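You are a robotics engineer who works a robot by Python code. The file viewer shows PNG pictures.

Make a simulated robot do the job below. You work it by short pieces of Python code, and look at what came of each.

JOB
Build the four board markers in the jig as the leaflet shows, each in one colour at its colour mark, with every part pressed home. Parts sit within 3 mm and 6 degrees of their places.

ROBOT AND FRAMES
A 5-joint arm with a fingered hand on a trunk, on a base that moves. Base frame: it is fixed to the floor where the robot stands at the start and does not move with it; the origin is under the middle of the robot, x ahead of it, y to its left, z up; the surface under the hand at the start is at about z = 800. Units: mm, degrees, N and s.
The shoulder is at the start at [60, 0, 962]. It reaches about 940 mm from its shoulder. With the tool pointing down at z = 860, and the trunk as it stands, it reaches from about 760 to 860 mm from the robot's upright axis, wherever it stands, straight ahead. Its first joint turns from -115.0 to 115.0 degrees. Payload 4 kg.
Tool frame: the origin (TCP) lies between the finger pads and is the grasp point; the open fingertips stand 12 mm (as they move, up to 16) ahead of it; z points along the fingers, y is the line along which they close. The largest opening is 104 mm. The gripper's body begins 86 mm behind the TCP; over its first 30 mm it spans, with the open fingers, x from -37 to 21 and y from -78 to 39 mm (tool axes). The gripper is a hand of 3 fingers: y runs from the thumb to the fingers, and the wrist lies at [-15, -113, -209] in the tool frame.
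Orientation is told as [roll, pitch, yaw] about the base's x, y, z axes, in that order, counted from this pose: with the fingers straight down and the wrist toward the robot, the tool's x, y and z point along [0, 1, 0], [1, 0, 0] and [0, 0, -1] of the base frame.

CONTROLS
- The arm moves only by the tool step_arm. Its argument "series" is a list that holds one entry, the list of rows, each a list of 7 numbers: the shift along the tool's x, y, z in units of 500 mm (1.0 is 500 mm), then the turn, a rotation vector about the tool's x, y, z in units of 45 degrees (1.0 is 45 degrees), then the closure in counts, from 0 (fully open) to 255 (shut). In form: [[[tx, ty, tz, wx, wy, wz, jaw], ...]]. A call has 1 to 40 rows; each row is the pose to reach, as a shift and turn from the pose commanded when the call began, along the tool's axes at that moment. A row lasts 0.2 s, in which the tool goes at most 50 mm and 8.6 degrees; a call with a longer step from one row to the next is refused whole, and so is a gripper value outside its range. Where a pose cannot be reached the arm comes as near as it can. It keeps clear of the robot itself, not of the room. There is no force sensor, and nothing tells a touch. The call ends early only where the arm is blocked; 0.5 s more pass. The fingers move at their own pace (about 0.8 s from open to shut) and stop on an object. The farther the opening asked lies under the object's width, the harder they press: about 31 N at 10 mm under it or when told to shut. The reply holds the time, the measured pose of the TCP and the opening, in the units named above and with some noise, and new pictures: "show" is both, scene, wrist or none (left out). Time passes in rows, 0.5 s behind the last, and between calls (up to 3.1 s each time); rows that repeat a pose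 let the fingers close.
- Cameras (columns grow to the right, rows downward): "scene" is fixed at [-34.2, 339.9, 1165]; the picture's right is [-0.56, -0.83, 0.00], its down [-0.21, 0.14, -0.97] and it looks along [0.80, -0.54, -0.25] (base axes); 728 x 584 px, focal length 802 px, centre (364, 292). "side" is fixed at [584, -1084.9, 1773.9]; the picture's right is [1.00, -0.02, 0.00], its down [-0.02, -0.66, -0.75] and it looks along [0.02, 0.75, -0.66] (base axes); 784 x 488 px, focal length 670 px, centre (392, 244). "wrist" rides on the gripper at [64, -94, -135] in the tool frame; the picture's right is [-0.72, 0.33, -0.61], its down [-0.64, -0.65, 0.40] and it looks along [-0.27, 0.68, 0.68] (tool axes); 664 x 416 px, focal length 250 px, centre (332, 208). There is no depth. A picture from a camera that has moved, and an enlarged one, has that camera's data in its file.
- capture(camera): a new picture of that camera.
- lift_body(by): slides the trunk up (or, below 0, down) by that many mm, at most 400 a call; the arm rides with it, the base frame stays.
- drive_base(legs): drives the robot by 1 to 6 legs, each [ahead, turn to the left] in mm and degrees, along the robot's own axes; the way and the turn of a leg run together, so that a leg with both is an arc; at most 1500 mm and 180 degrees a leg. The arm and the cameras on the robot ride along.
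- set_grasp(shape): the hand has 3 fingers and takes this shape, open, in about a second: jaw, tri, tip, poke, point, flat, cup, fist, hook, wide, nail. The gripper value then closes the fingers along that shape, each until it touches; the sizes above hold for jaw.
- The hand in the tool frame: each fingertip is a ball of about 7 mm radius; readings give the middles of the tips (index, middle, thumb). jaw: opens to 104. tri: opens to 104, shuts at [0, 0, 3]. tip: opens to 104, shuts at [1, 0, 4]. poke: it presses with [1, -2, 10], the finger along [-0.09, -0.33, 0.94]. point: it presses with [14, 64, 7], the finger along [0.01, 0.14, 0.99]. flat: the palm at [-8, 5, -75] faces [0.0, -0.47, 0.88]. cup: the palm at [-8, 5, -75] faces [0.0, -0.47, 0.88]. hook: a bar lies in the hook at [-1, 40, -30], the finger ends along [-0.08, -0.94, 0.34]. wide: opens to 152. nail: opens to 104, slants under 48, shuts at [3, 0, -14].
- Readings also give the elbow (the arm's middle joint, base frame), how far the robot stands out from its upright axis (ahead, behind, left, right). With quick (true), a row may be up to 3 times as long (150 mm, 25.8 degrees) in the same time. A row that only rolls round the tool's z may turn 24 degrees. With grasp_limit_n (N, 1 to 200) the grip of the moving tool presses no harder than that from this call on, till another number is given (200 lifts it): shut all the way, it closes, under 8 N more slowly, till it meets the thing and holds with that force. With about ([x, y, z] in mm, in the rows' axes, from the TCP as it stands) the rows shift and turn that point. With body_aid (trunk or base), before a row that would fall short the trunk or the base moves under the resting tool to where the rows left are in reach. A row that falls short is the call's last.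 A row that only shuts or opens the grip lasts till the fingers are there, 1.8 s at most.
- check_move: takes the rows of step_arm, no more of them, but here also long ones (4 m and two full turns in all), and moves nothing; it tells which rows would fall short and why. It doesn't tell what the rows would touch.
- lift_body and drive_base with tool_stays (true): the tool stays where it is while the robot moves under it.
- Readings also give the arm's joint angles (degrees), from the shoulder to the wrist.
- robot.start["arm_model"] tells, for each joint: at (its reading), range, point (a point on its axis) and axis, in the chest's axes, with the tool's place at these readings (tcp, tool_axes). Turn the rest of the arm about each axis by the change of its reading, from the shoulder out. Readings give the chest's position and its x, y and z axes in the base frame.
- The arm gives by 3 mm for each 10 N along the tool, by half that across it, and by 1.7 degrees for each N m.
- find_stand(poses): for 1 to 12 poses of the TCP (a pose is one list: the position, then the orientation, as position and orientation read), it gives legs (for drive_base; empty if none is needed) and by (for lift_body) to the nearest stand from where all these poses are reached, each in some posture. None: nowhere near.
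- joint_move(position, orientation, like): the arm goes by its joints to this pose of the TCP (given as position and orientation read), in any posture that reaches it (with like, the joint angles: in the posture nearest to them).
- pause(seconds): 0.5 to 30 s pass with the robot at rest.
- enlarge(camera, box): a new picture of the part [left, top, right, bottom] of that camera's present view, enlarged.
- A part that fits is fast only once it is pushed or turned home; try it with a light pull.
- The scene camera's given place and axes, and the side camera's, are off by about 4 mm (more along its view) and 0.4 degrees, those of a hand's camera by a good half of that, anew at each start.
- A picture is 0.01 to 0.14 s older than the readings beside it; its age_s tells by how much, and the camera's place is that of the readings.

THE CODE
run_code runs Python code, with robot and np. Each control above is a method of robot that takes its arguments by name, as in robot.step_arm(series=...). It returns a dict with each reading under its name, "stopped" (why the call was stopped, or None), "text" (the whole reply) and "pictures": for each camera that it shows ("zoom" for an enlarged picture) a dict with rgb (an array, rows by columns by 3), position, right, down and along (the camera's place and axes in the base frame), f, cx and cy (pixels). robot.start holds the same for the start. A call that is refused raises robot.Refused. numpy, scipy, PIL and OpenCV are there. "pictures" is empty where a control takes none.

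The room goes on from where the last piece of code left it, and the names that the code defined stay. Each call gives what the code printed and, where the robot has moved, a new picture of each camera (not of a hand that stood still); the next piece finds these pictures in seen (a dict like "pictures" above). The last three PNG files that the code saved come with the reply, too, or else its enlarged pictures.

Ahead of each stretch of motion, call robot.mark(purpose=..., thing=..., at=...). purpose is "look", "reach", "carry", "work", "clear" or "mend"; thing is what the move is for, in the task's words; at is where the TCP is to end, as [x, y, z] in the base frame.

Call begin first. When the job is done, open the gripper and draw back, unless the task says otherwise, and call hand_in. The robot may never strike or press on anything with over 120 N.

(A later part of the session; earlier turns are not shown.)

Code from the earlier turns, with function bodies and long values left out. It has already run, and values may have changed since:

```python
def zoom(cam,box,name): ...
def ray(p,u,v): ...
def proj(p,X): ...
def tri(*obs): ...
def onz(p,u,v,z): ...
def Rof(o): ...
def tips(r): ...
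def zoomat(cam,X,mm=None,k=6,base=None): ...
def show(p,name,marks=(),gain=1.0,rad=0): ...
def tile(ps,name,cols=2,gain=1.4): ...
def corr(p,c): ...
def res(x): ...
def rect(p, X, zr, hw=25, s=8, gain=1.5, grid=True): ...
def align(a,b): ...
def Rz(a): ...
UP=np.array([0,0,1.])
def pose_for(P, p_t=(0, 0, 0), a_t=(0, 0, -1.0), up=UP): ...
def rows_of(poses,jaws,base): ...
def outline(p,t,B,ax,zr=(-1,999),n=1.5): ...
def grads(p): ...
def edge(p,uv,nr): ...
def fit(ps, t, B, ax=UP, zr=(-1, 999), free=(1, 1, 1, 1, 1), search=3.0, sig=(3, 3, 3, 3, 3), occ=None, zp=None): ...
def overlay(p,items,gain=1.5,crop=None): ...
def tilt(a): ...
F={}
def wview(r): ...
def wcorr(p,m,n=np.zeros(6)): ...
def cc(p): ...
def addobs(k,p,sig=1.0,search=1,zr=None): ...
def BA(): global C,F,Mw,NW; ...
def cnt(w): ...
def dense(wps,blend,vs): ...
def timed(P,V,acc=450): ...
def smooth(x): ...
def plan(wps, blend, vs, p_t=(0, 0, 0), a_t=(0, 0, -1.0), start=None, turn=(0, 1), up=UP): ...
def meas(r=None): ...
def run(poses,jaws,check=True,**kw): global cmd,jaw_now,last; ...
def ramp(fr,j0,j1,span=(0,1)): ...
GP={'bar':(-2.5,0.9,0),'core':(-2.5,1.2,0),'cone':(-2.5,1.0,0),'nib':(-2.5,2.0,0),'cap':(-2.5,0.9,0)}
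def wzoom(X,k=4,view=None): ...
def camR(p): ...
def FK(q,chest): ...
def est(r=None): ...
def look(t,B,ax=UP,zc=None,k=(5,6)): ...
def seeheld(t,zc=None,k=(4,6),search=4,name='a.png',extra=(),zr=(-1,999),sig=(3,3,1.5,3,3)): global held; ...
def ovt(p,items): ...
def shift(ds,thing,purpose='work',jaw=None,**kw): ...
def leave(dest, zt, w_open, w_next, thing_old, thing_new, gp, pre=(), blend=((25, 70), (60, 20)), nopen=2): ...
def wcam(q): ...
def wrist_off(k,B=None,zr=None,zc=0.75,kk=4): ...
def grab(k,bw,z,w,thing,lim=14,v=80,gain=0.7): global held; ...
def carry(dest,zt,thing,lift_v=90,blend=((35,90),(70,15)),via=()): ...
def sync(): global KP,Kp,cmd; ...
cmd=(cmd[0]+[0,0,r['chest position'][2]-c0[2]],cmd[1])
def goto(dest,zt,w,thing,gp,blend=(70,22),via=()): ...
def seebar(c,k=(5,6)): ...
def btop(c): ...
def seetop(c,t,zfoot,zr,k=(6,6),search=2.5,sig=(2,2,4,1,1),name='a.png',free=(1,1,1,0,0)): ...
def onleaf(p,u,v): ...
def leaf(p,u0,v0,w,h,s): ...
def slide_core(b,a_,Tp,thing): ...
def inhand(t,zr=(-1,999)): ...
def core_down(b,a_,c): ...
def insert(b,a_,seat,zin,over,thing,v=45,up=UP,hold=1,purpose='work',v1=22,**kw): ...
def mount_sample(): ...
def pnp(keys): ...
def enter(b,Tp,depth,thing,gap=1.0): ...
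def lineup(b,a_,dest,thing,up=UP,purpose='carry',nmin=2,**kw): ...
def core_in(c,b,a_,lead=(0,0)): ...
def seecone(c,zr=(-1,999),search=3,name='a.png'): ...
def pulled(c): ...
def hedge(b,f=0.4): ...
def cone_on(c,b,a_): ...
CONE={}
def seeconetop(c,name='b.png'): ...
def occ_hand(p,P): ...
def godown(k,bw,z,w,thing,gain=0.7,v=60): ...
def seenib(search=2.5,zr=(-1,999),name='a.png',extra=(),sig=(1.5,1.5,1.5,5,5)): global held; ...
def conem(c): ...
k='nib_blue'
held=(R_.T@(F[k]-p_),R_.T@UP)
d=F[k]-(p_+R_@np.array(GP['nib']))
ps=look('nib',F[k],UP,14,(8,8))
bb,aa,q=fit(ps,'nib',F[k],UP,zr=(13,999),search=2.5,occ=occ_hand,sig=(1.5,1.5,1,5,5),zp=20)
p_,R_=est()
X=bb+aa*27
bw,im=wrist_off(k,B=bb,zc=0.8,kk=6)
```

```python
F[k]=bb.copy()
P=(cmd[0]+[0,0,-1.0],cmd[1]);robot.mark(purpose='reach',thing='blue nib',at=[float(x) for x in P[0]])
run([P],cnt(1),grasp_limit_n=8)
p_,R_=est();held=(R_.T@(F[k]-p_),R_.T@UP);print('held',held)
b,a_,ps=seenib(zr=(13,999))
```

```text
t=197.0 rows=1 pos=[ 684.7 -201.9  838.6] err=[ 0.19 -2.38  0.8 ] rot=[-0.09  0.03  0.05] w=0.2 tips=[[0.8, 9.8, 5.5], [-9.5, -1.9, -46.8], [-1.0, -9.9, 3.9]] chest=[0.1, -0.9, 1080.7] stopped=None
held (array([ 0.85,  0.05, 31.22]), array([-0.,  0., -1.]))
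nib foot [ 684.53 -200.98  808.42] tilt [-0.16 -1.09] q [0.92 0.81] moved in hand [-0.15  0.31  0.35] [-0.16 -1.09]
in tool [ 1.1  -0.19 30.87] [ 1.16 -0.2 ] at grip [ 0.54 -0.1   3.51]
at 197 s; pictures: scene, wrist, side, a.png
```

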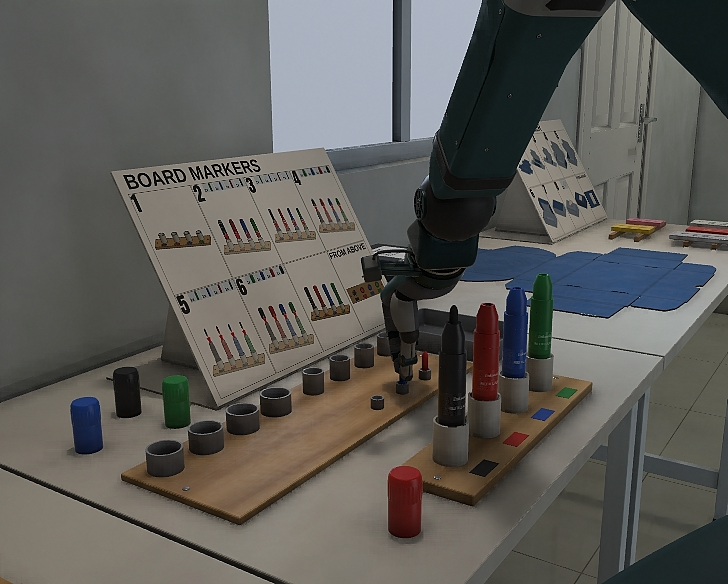

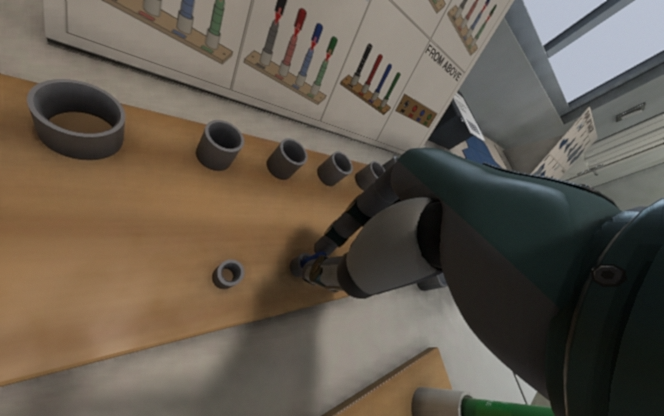

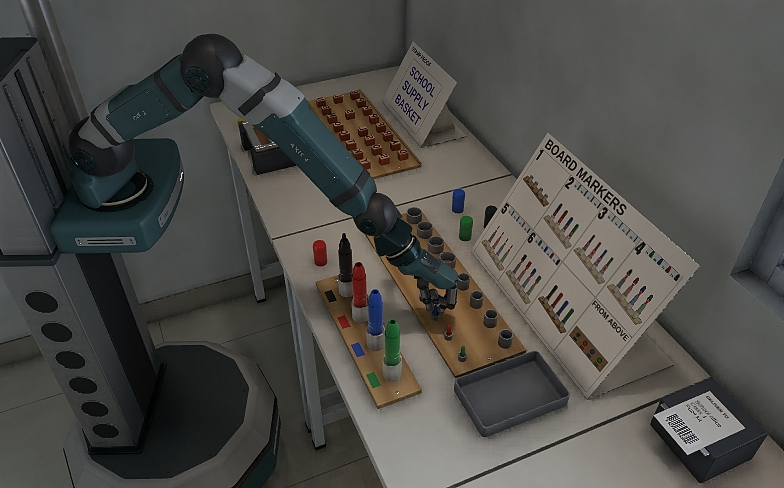

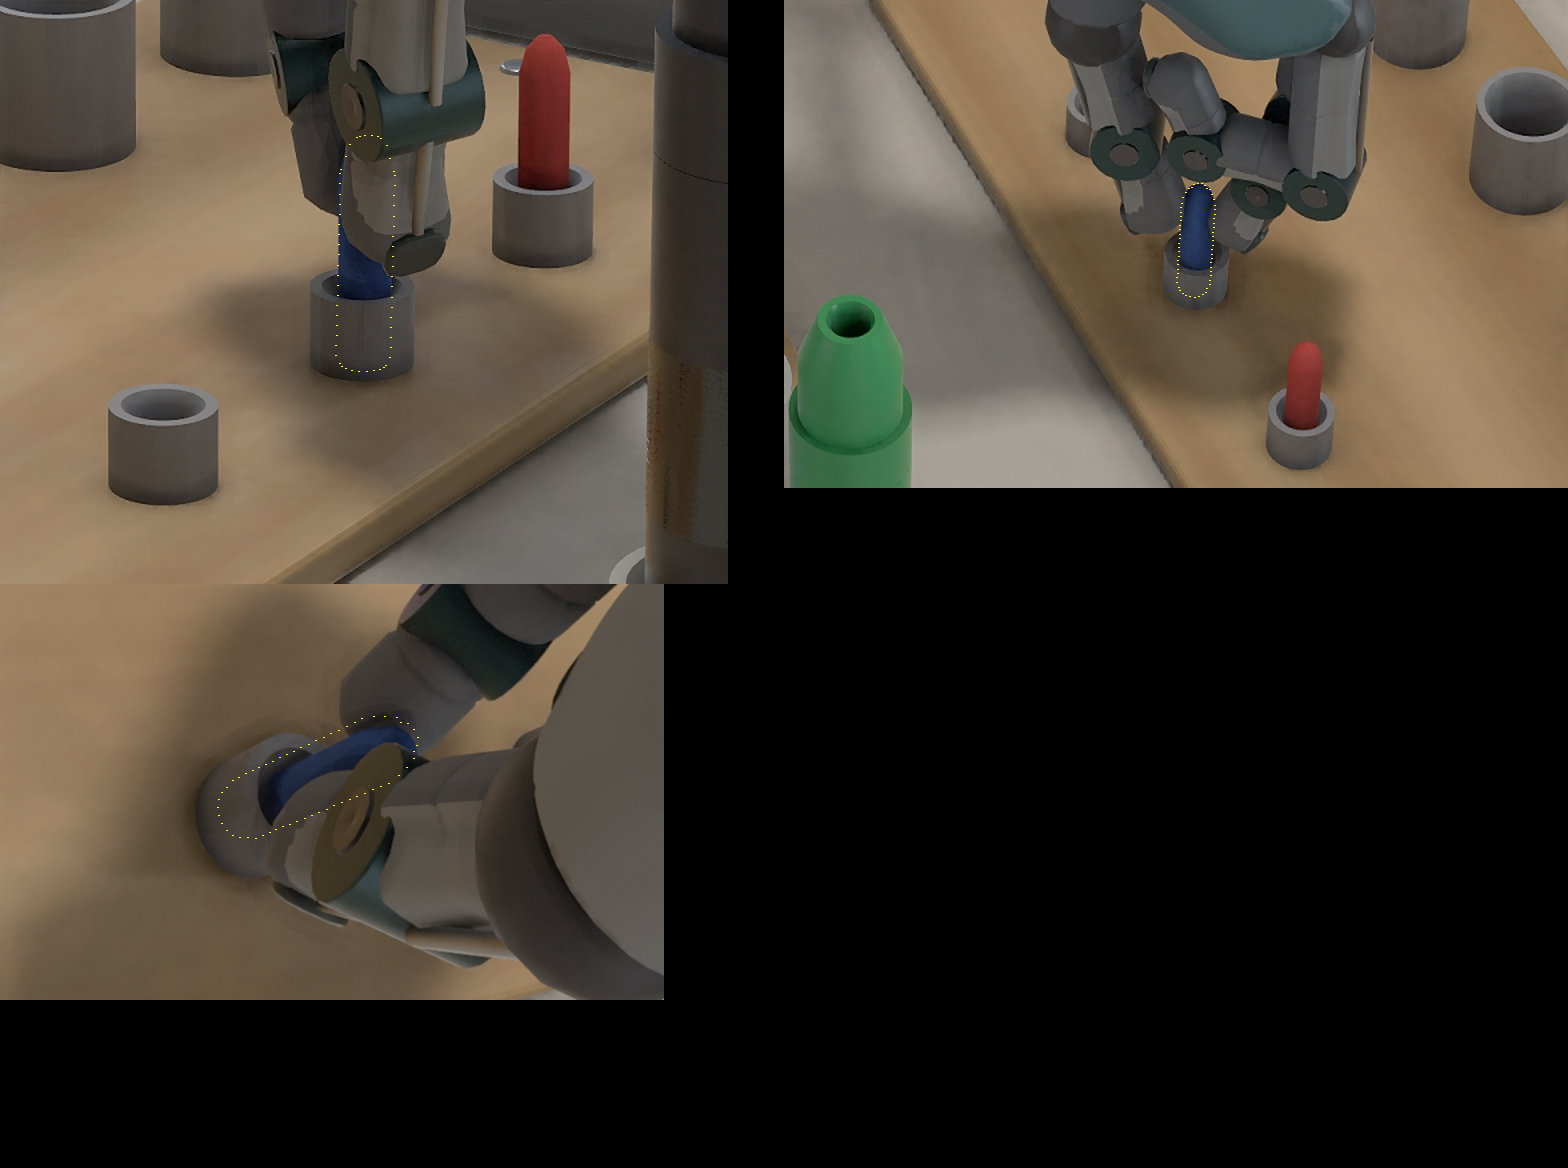

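```python
b,a_,ps=seenib(zr=(13,999),name='b.png')
assert abs((held[0]+held[1]*(held[0][2]-3.5))[0])<2.2
c='blue';Tp=CONE[c]
held=(np.array([0.6,-1.5,30.8]),np.array([0,0.03,-1.])/np.linalg.norm([0,0.03,-1.]))
carry(CONE[c]+[0,0,5.5],974,'blue nib',lift_v=160,blend=((100,60),(45,13)))
b,a_,ps=seenib(extra=[conem(c)]);print('off',b-Tp)
```

```text
nib foot [ 684.48 -200.86  808.58] tilt [ 0.   -1.56] q [1.   0.81] moved in hand [-0.06  0.12  0.16] [ 0.16 -0.47]
in tool [ 1.19 -0.29 30.71] [ 1.55 -0.51] at grip [ 0.46 -0.04  3.51]
t=199.5 rows=11 pos=[ 571.8 -268.9  986.2] err=[ 1.46 -0.39  0.44] rot=[ 0.01  0.02 -0.04] w=5.0 tips=[[0.5, 9.3, 3.5], [-9.3, -1.3, -59.2], [0.1, -9.2, 2.5]] chest=[0.4, -0.9, 1080.7] stopped=None
sync [ 1.12 -1.    0.28 -0.02 -0.03 -0.04] -> [ 0.24 -0.2   0.07  0.    0.    0.  ]
nib foot [ 572.41 -267.94  955.98] tilt [ 0.23 -1.58] q [0.94 0.95] moved in hand [1.14 0.77 0.77] [ 0.26 -1.6 ]
in tool [ 1.83 -0.86 30.05] [ 1.27 -2.73] at grip [1.24 0.41 3.54]
off [ 2.28 -0.24  6.55]
at 200 s; pictures: scene, wrist, side, b.png, a.png
```

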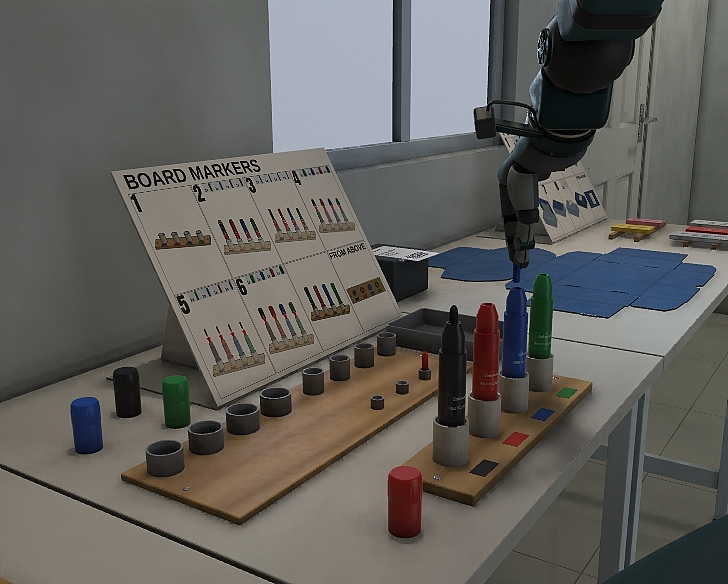

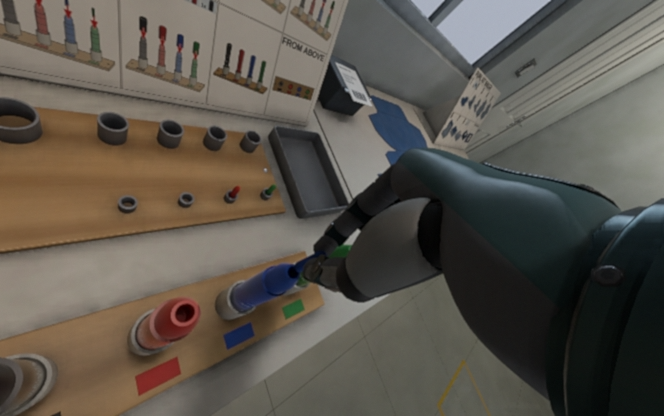

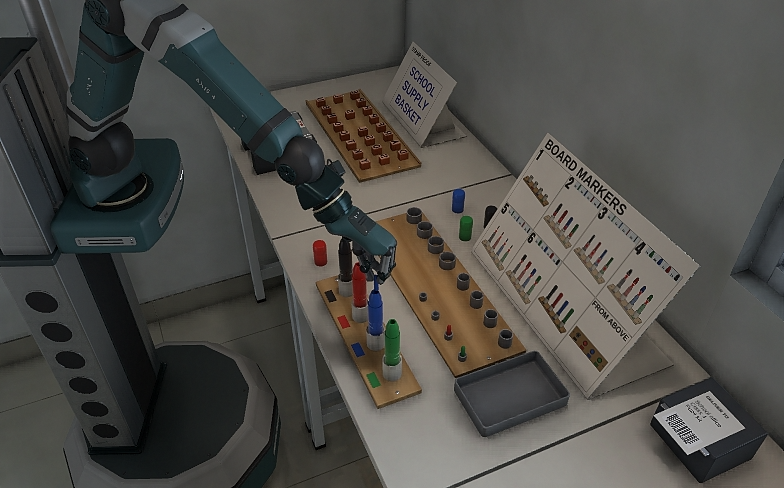

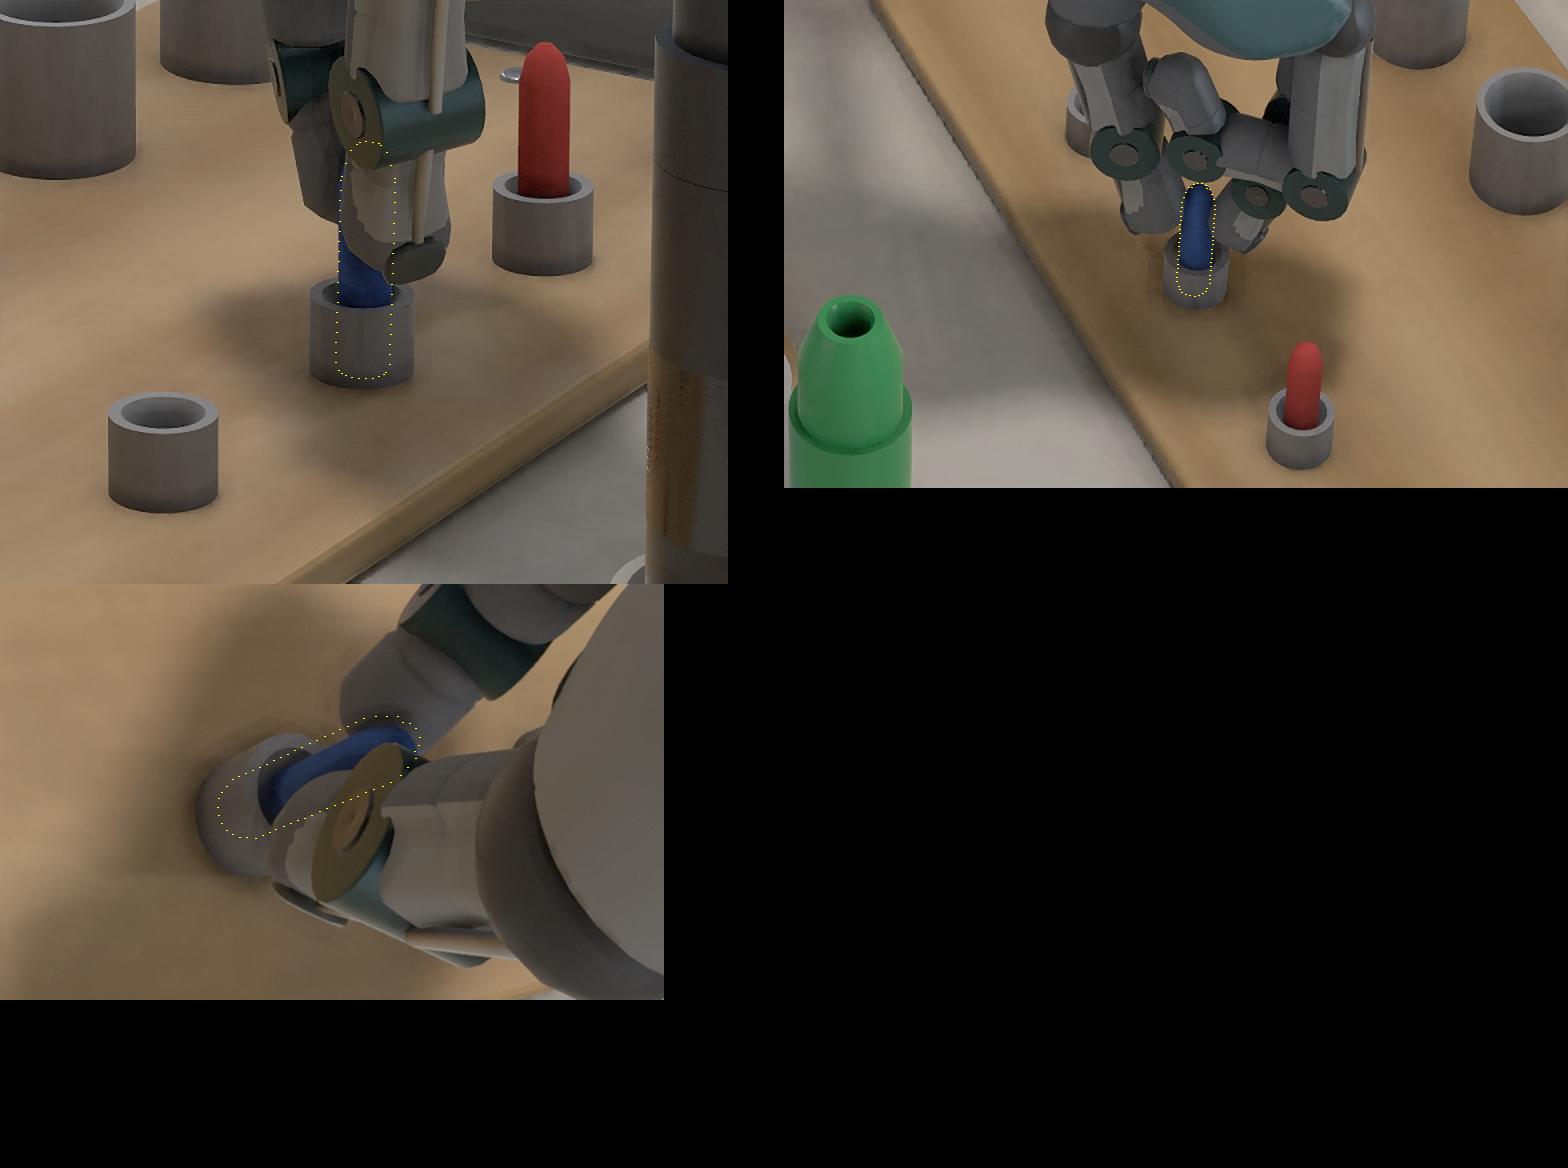

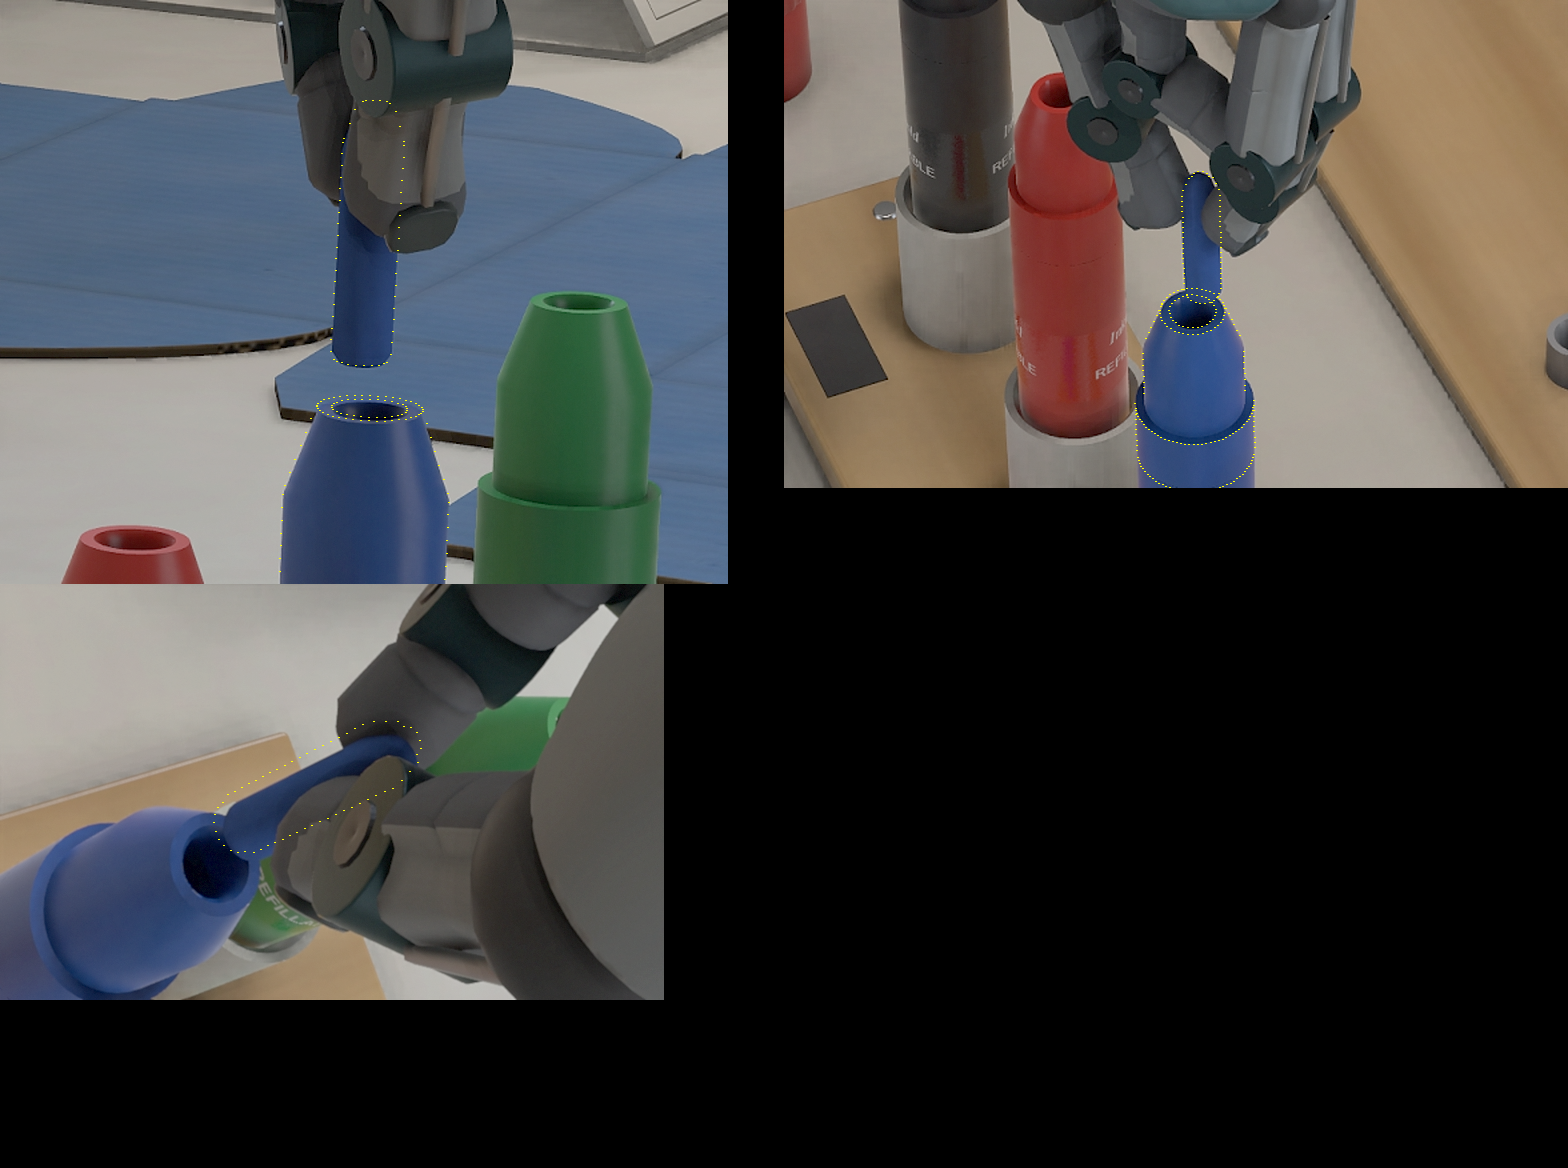

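```python
lineup(hedge(b,0.3),a_,Tp+[0,0,2.5],'blue nib')
b,a_,ps=seenib(extra=[conem(c)]);print('off',b-Tp)
```

```text
t=200.3 rows=2 pos=[ 567.8 -267.7  983.3] err=[-0.64  0.23  1.51] rot=[-0.03  0.01  0.08] w=5.0 tips=[[0.5, 9.3, 3.5], [-9.3, -1.3, -59.2], [0.1, -9.2, 2.5]] chest=[0.1, -0.9, 1080.7] stopped=None
nib foot [ 569.39 -267.63  951.94] tilt [-0.77 -0.04] q [0.94 0.95] moved in hand [ 0.22  0.04 -0.74] [-0.78 -0.09]
in tool [ 1.99 -0.72 30.8 ] [ 1.71 -2.08] at grip [1.17 0.27 3.53]
off [-0.74  0.07  2.51]
at 200 s; pictures: scene, wrist, side, a.png
```

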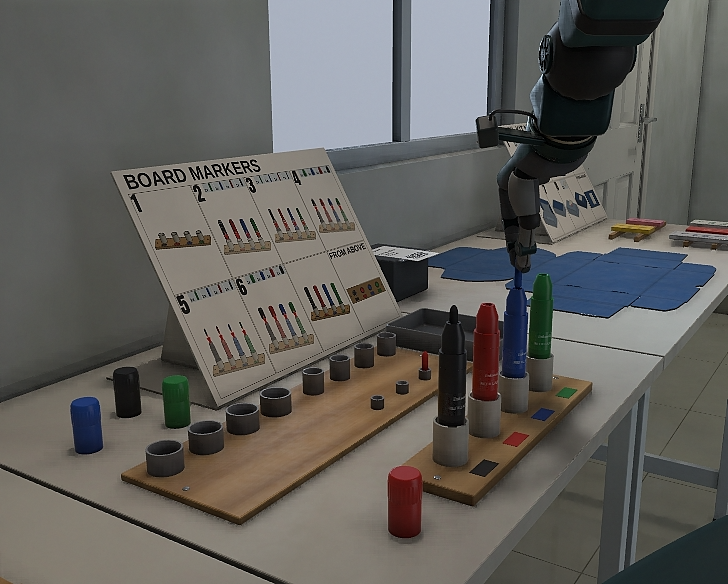

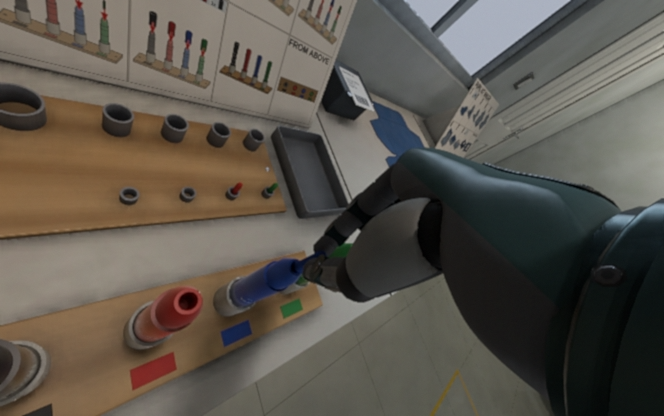

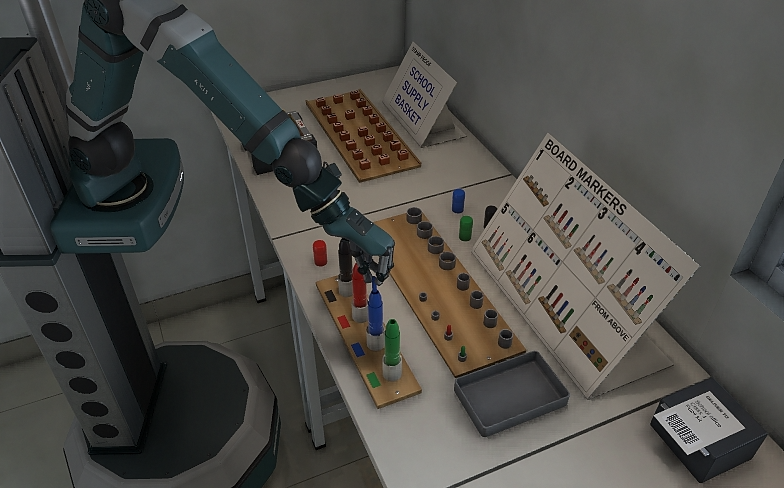

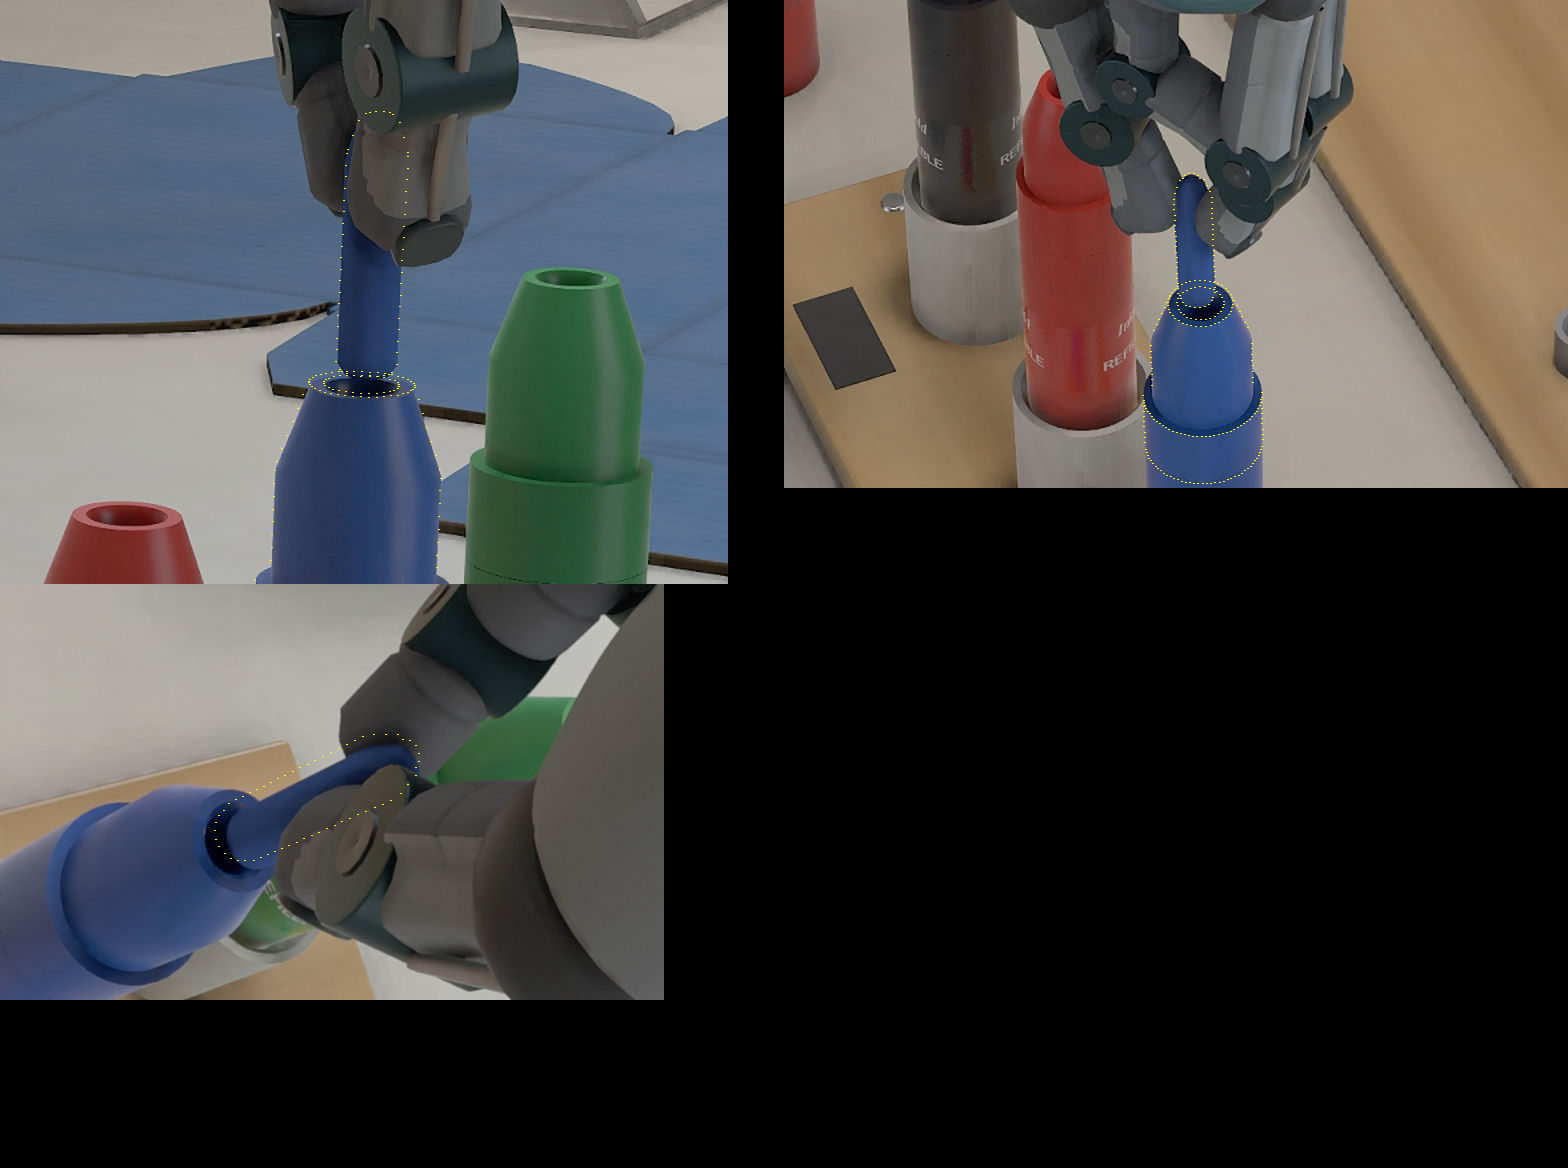

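```python
def nibhome(c,b,a_):
    Tp=CONE[c];th=c+' nib'
    insert(hedge(b,0.2),a_,[Tp[0],Tp[1],941.5],9.0,0,th,v=30,v1=18)
    h0=held[0].copy()
    b,a_,ps=seenib(zr=(11,999),extra=[conem(c)],name='b.png')
    assert b[2]<944.5 and np.linalg.norm(tilt(a_))<4,'not in'
    e=est()[0]-cmd[0];dz=930.6-b[2]+0.5*e[2];d=np.r_[0.4*(Tp[:2]-b[:2]),0];print('dz',dz)
    shift([d*0.5+[0,0,dz*0.5],d+[0,0,dz],d+[0,0,dz-3],d+[0,0,dz-5]],th)
    B=np.array([Tp[0],Tp[1],930.]);ps=look('nib',B,UP,24,(12,14));tile(ps,'a.png',2,1.3);print(est()[0])
nibhome('blue',b,a_)
```

```text
t=201.2 rows=3 pos=[ 569.6 -268.1  971.9] err=[ 0.07 -0.02  0.54] rot=[-0.07 -0.04  0.09] w=5.0 tips=[[0.5, 9.3, 3.5], [-9.3, -1.3, -59.2], [0.1, -9.2, 2.5]] chest=[0.1, -0.9, 1080.7] stopped=None
nib foot [ 569.86 -267.77  941.66] tilt [0.31 0.93] q [0.91 0.84] moved in hand [-0.32 -0.11  0.85] [0.32 0.93]
in tool [ 1.72 -0.92 29.95] [ 0.73 -1.94] at grip [ 1.38 -0.02  3.52]
dz -10.910015737481558
t=202.4 rows=4 pos=[ 568.7 -268.2  959.5] err=[-0.93 -0.14  4.05] rot=[-0.12 -0.36  0.1 ] w=5.5 tips=[[0.5, 9.3, 3.5], [-9.6, -2.1, -57.3], [1.1, -8.8, 2.4]] chest=[-0.4, -0.6, 1080.7] stopped=None
[ 569.17 -268.66  959.36]
at 202 s; pictures: scene, wrist, side, b.png, a.png
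```

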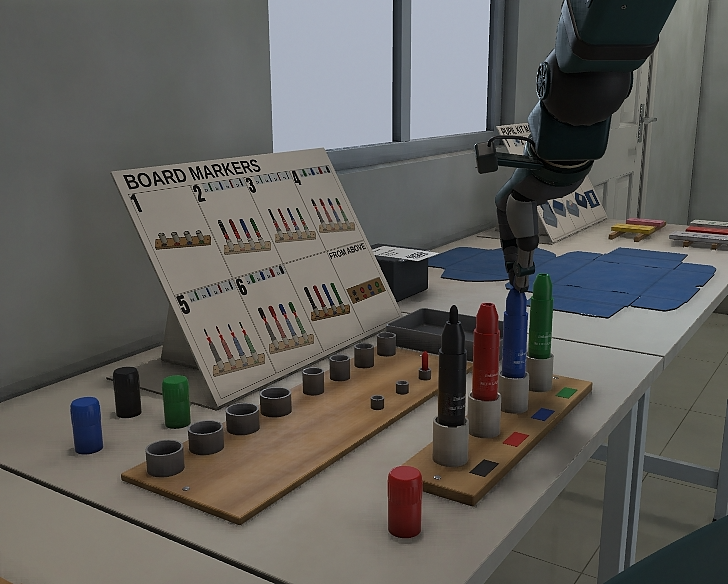

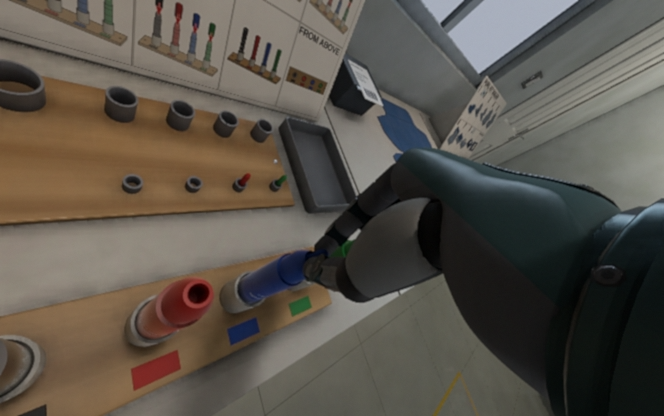

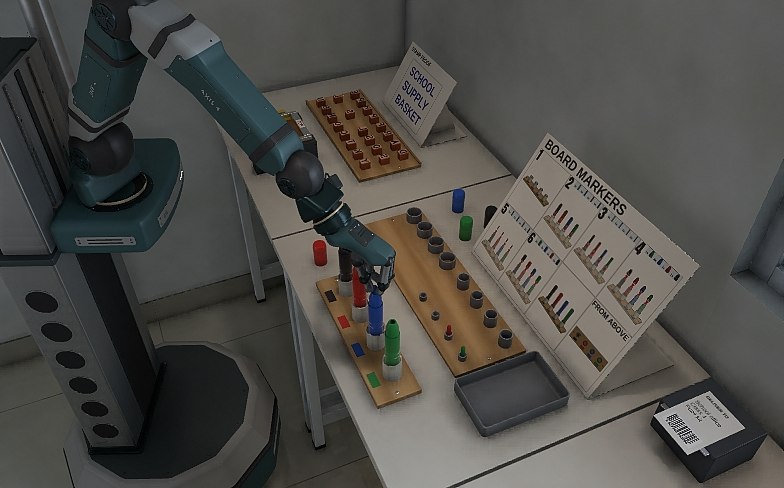

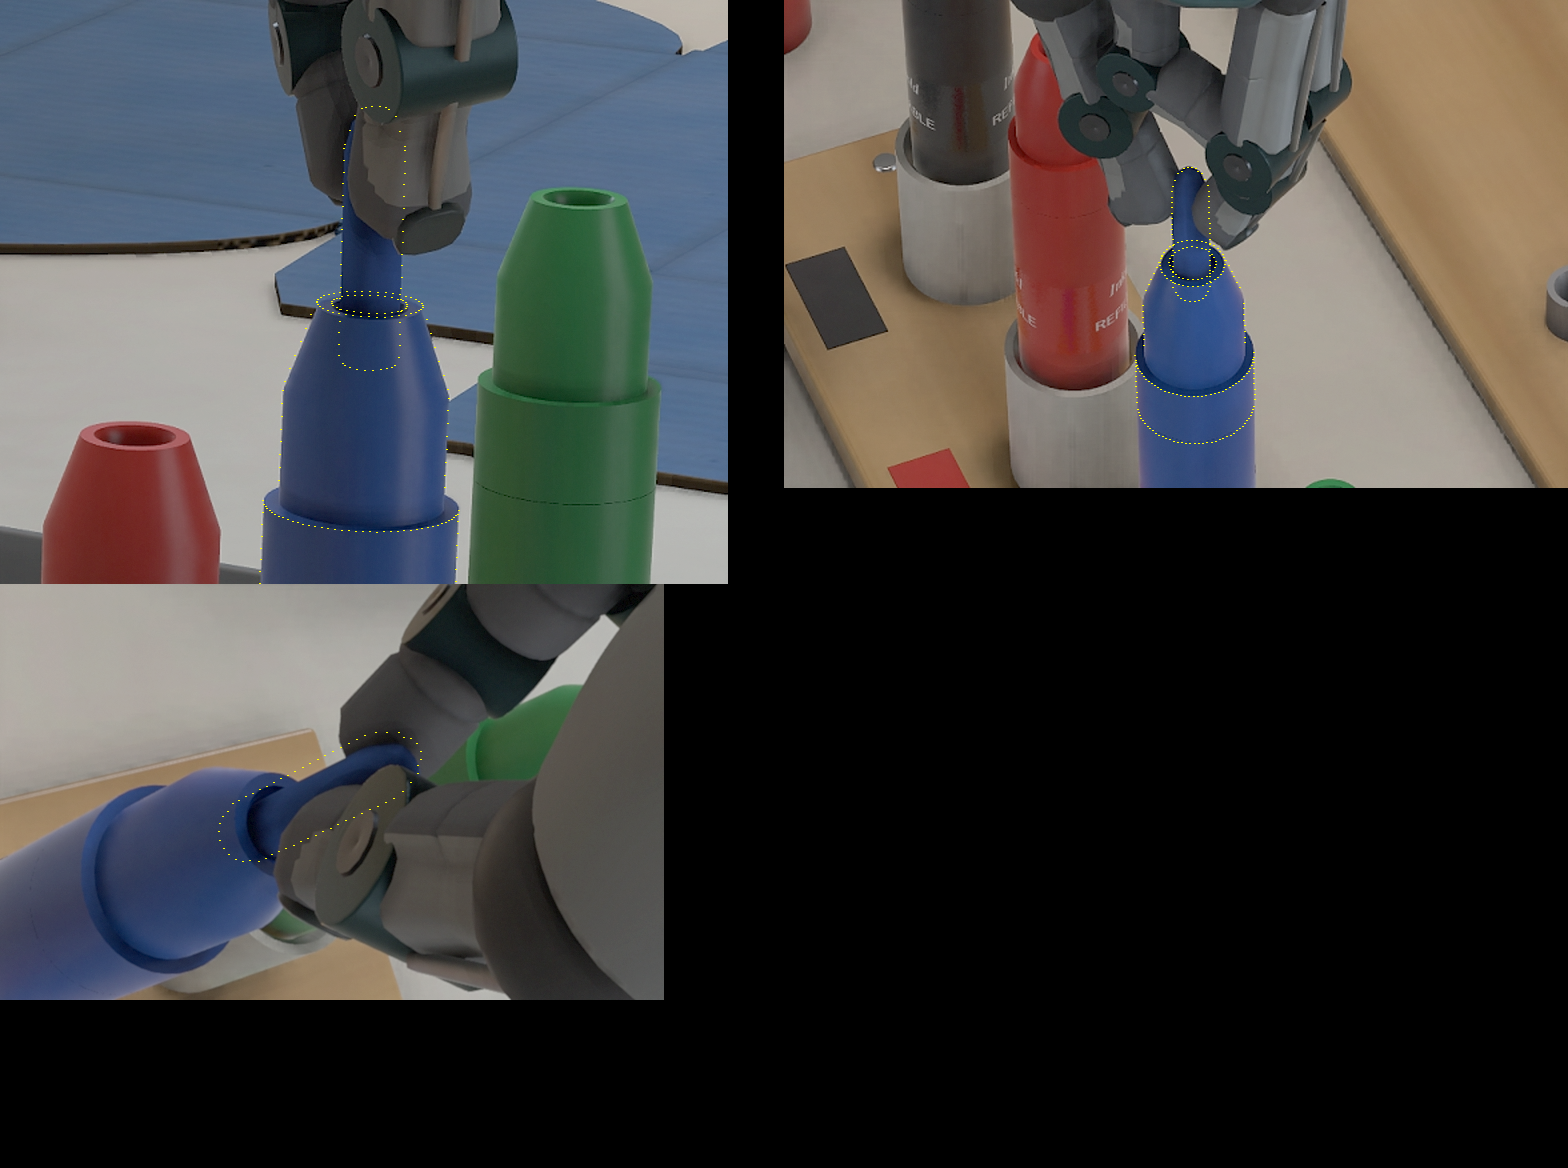

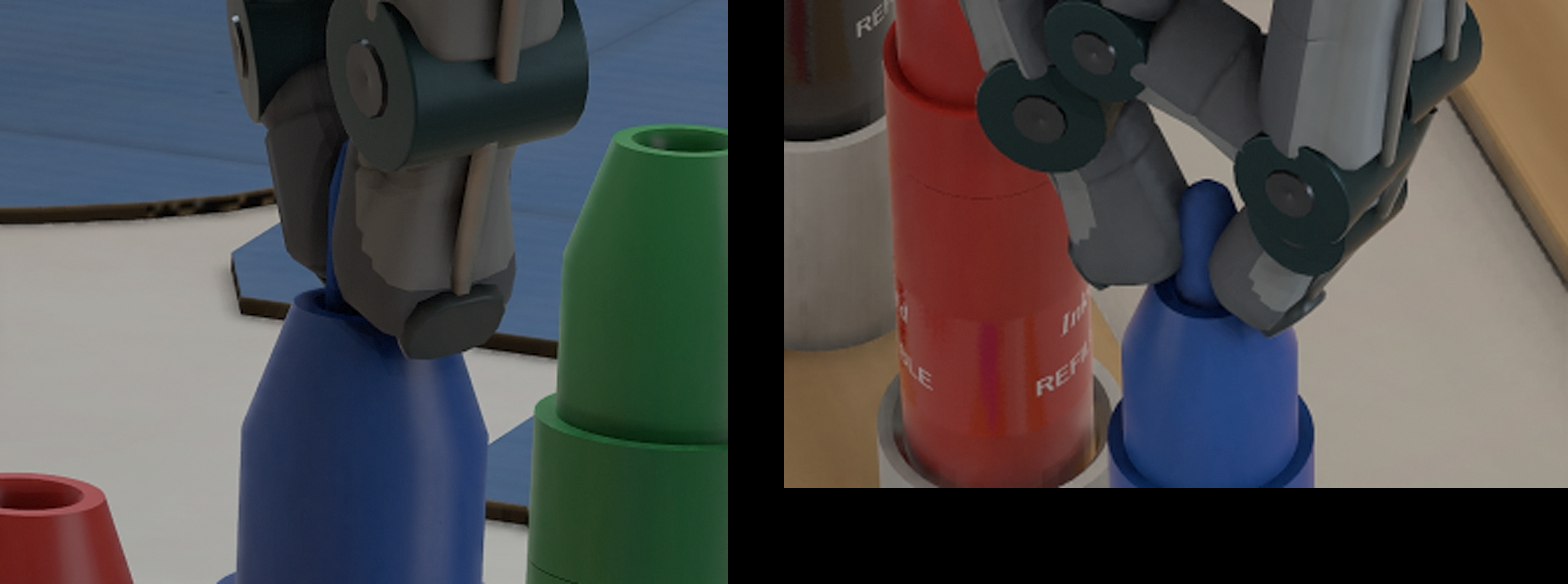

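```python
shift([4.5,9.5],'blue nib')
b,a_,ps=seetop(c,'cone',909.5,(0,33),k=(8,8),sig=(2,2,3,1,1),name='a.png')
```

```text
t=203.3 rows=2 pos=[ 570.2 -268.2  964. ] err=[ 0.57 -0.14 -0.95] rot=[-0.02  0.04  0.09] w=5.4 tips=[[2.6, 8.6, 4.0], [-9.3, -3.2, -58.6], [1.1, -8.8, 2.4]] chest=[0.2, -0.9, 1080.6] stopped=None
blue cone foot [ 570.03 -267.19  910.61] top [ 570.03 -267.19  953.61] [0. 0.] [0.84 0.85]
at 203 s; pictures: scene, wrist, side, a.png
```

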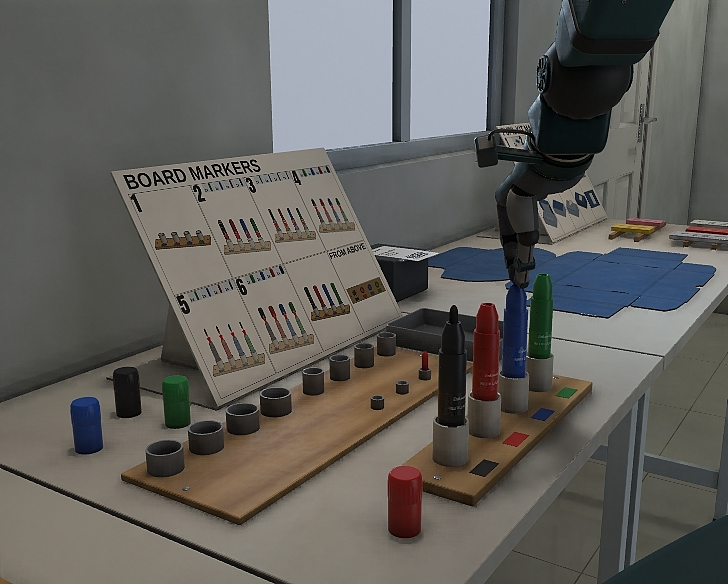

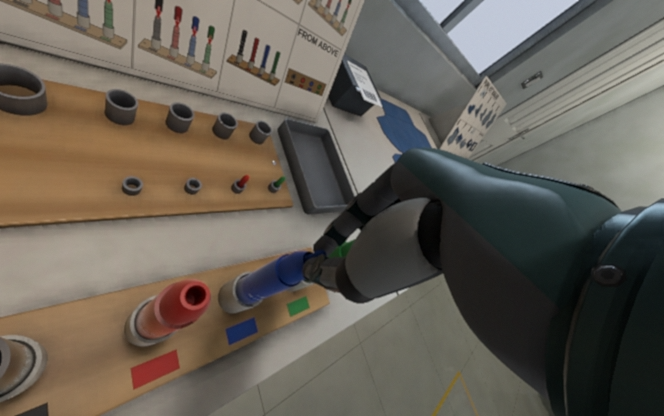

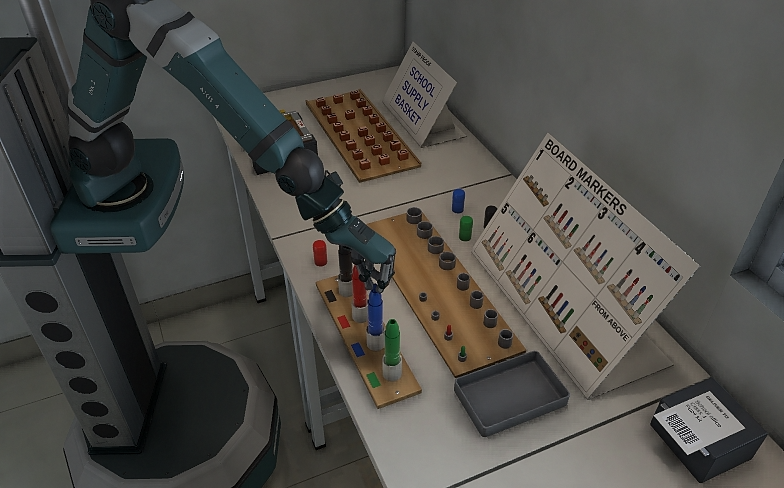

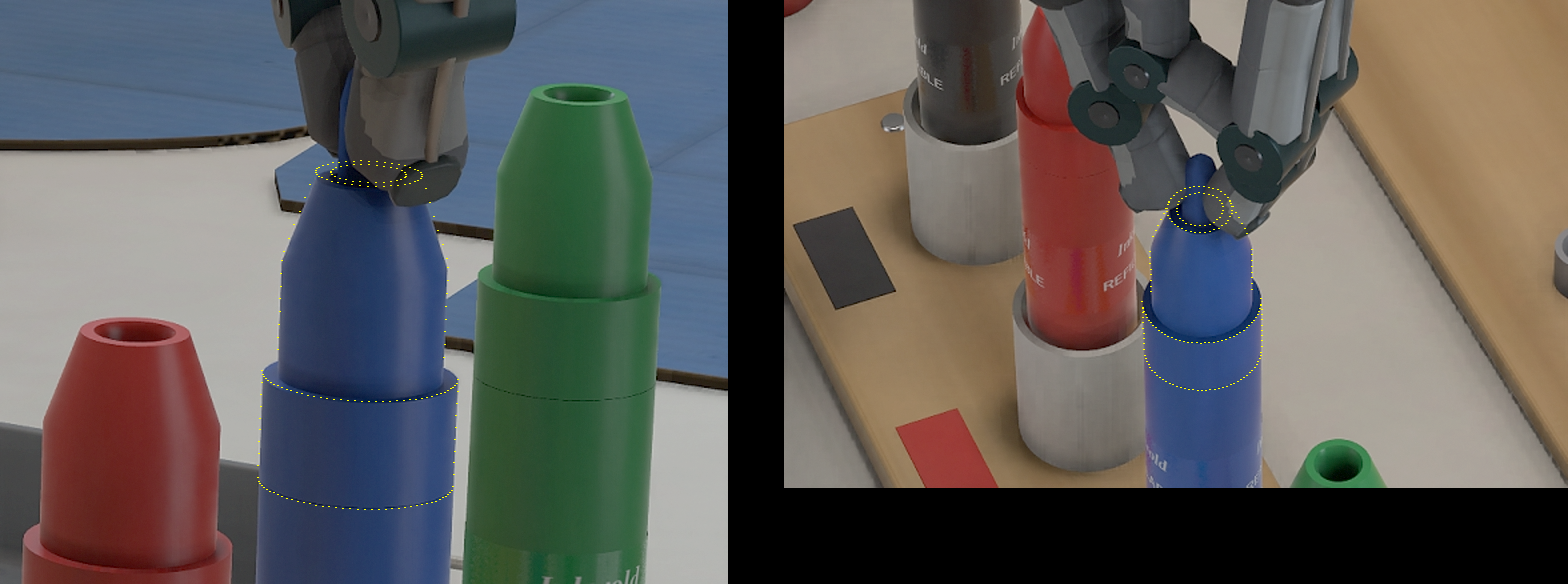

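```python
k='nib_red'
leave([F[k][0],F[k][1],840.8],996,22,23,'blue nib','red nib',GP['nib'],pre=(-3.7,),blend=((16,45),(70,80)))
def nibaround(k):
    ps=look('nib',F[k],UP,14,(8,8));bb,aa,q=fit(ps,'nib',F[k],UP,zr=(13,999),search=2.5,occ=occ_hand,sig=(1.5,1.5,1,5,5),zp=20)
    print(bb-F[k],tilt(aa),q);p_,R_=est();X=F[k]+UP*27;t1=R_.T@(X-p_);print('nib at grip in tool',t1)
    bw,im=wrist_off(k,zc=0.8,kk=6);t2=R_.T@(np.array([bw[0],bw[1],X[2]])-p_)
    tile([overlay(p,[('nib',bb,aa)]) for p in ps]+[im],'a.png',2,1);return t1,t2
t1,t2=nibaround(k)
seeconetop('blue');seetop('blue','nib',930,(21,999),k=(10,12),sig=(2,2,3,2,2),free=(1,1,1,1,1),name='b.png');seeconetop('red');
```

```text
t=204.8 rows=2 pos=[ 569.8 -269.7  961.6] err=[ 0.17 -1.64  0.35] rot=[-0.07 -0.04 -0.01] w=22.4 tips=[[0.5, 18.6, 4.8], [-9.5, -4.4, -49.5], [0.0, -18.6, 2.6]] chest=[0.1, -0.9, 1080.7] stopped=None
t=207.7 rows=12 pos=[ 705.8 -252.2  841.2] err=[-0.43 -0.25  0.4 ] rot=[-0.18  0.08  0.15] w=22.5 tips=[[0.5, 18.6, 4.8], [-8.7, -2.9, -47.1], [0.0, -18.6, 2.6]] chest=[0.1, -0.9, 1080.7] stopped=None
sync [-0.61 -0.77  0.84 -0.15  0.06  0.13] -> [-0.12 -0.17  0.2  -0.02  0.    0.01]
[-0.14  0.03 -0.06] [ 0.13 -0.06] [1.   0.94]
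nib at grip in tool [ 0.96 -0.02  6.46]
wrist sees nib_red off [-1.78 -0.02 -0.  ] [0.91] in tool [ 0.24 -1.66 -0.  ] mount [  63.8   -95.04 -135.84] [  65.06  -95.49 -136.55]
blue cone top [ 569.4  -267.83  949.56] [0.73 0.76]
blue nib foot [ 569.41 -267.86  930.49] top [ 569.36 -267.85  966.09] [-0.08  0.02] [1.   0.88]
red cone top [ 540.51 -197.91  949.65] [0.73 0.77]
at 208 s; pictures: scene, wrist, side, a.png, b.png
```

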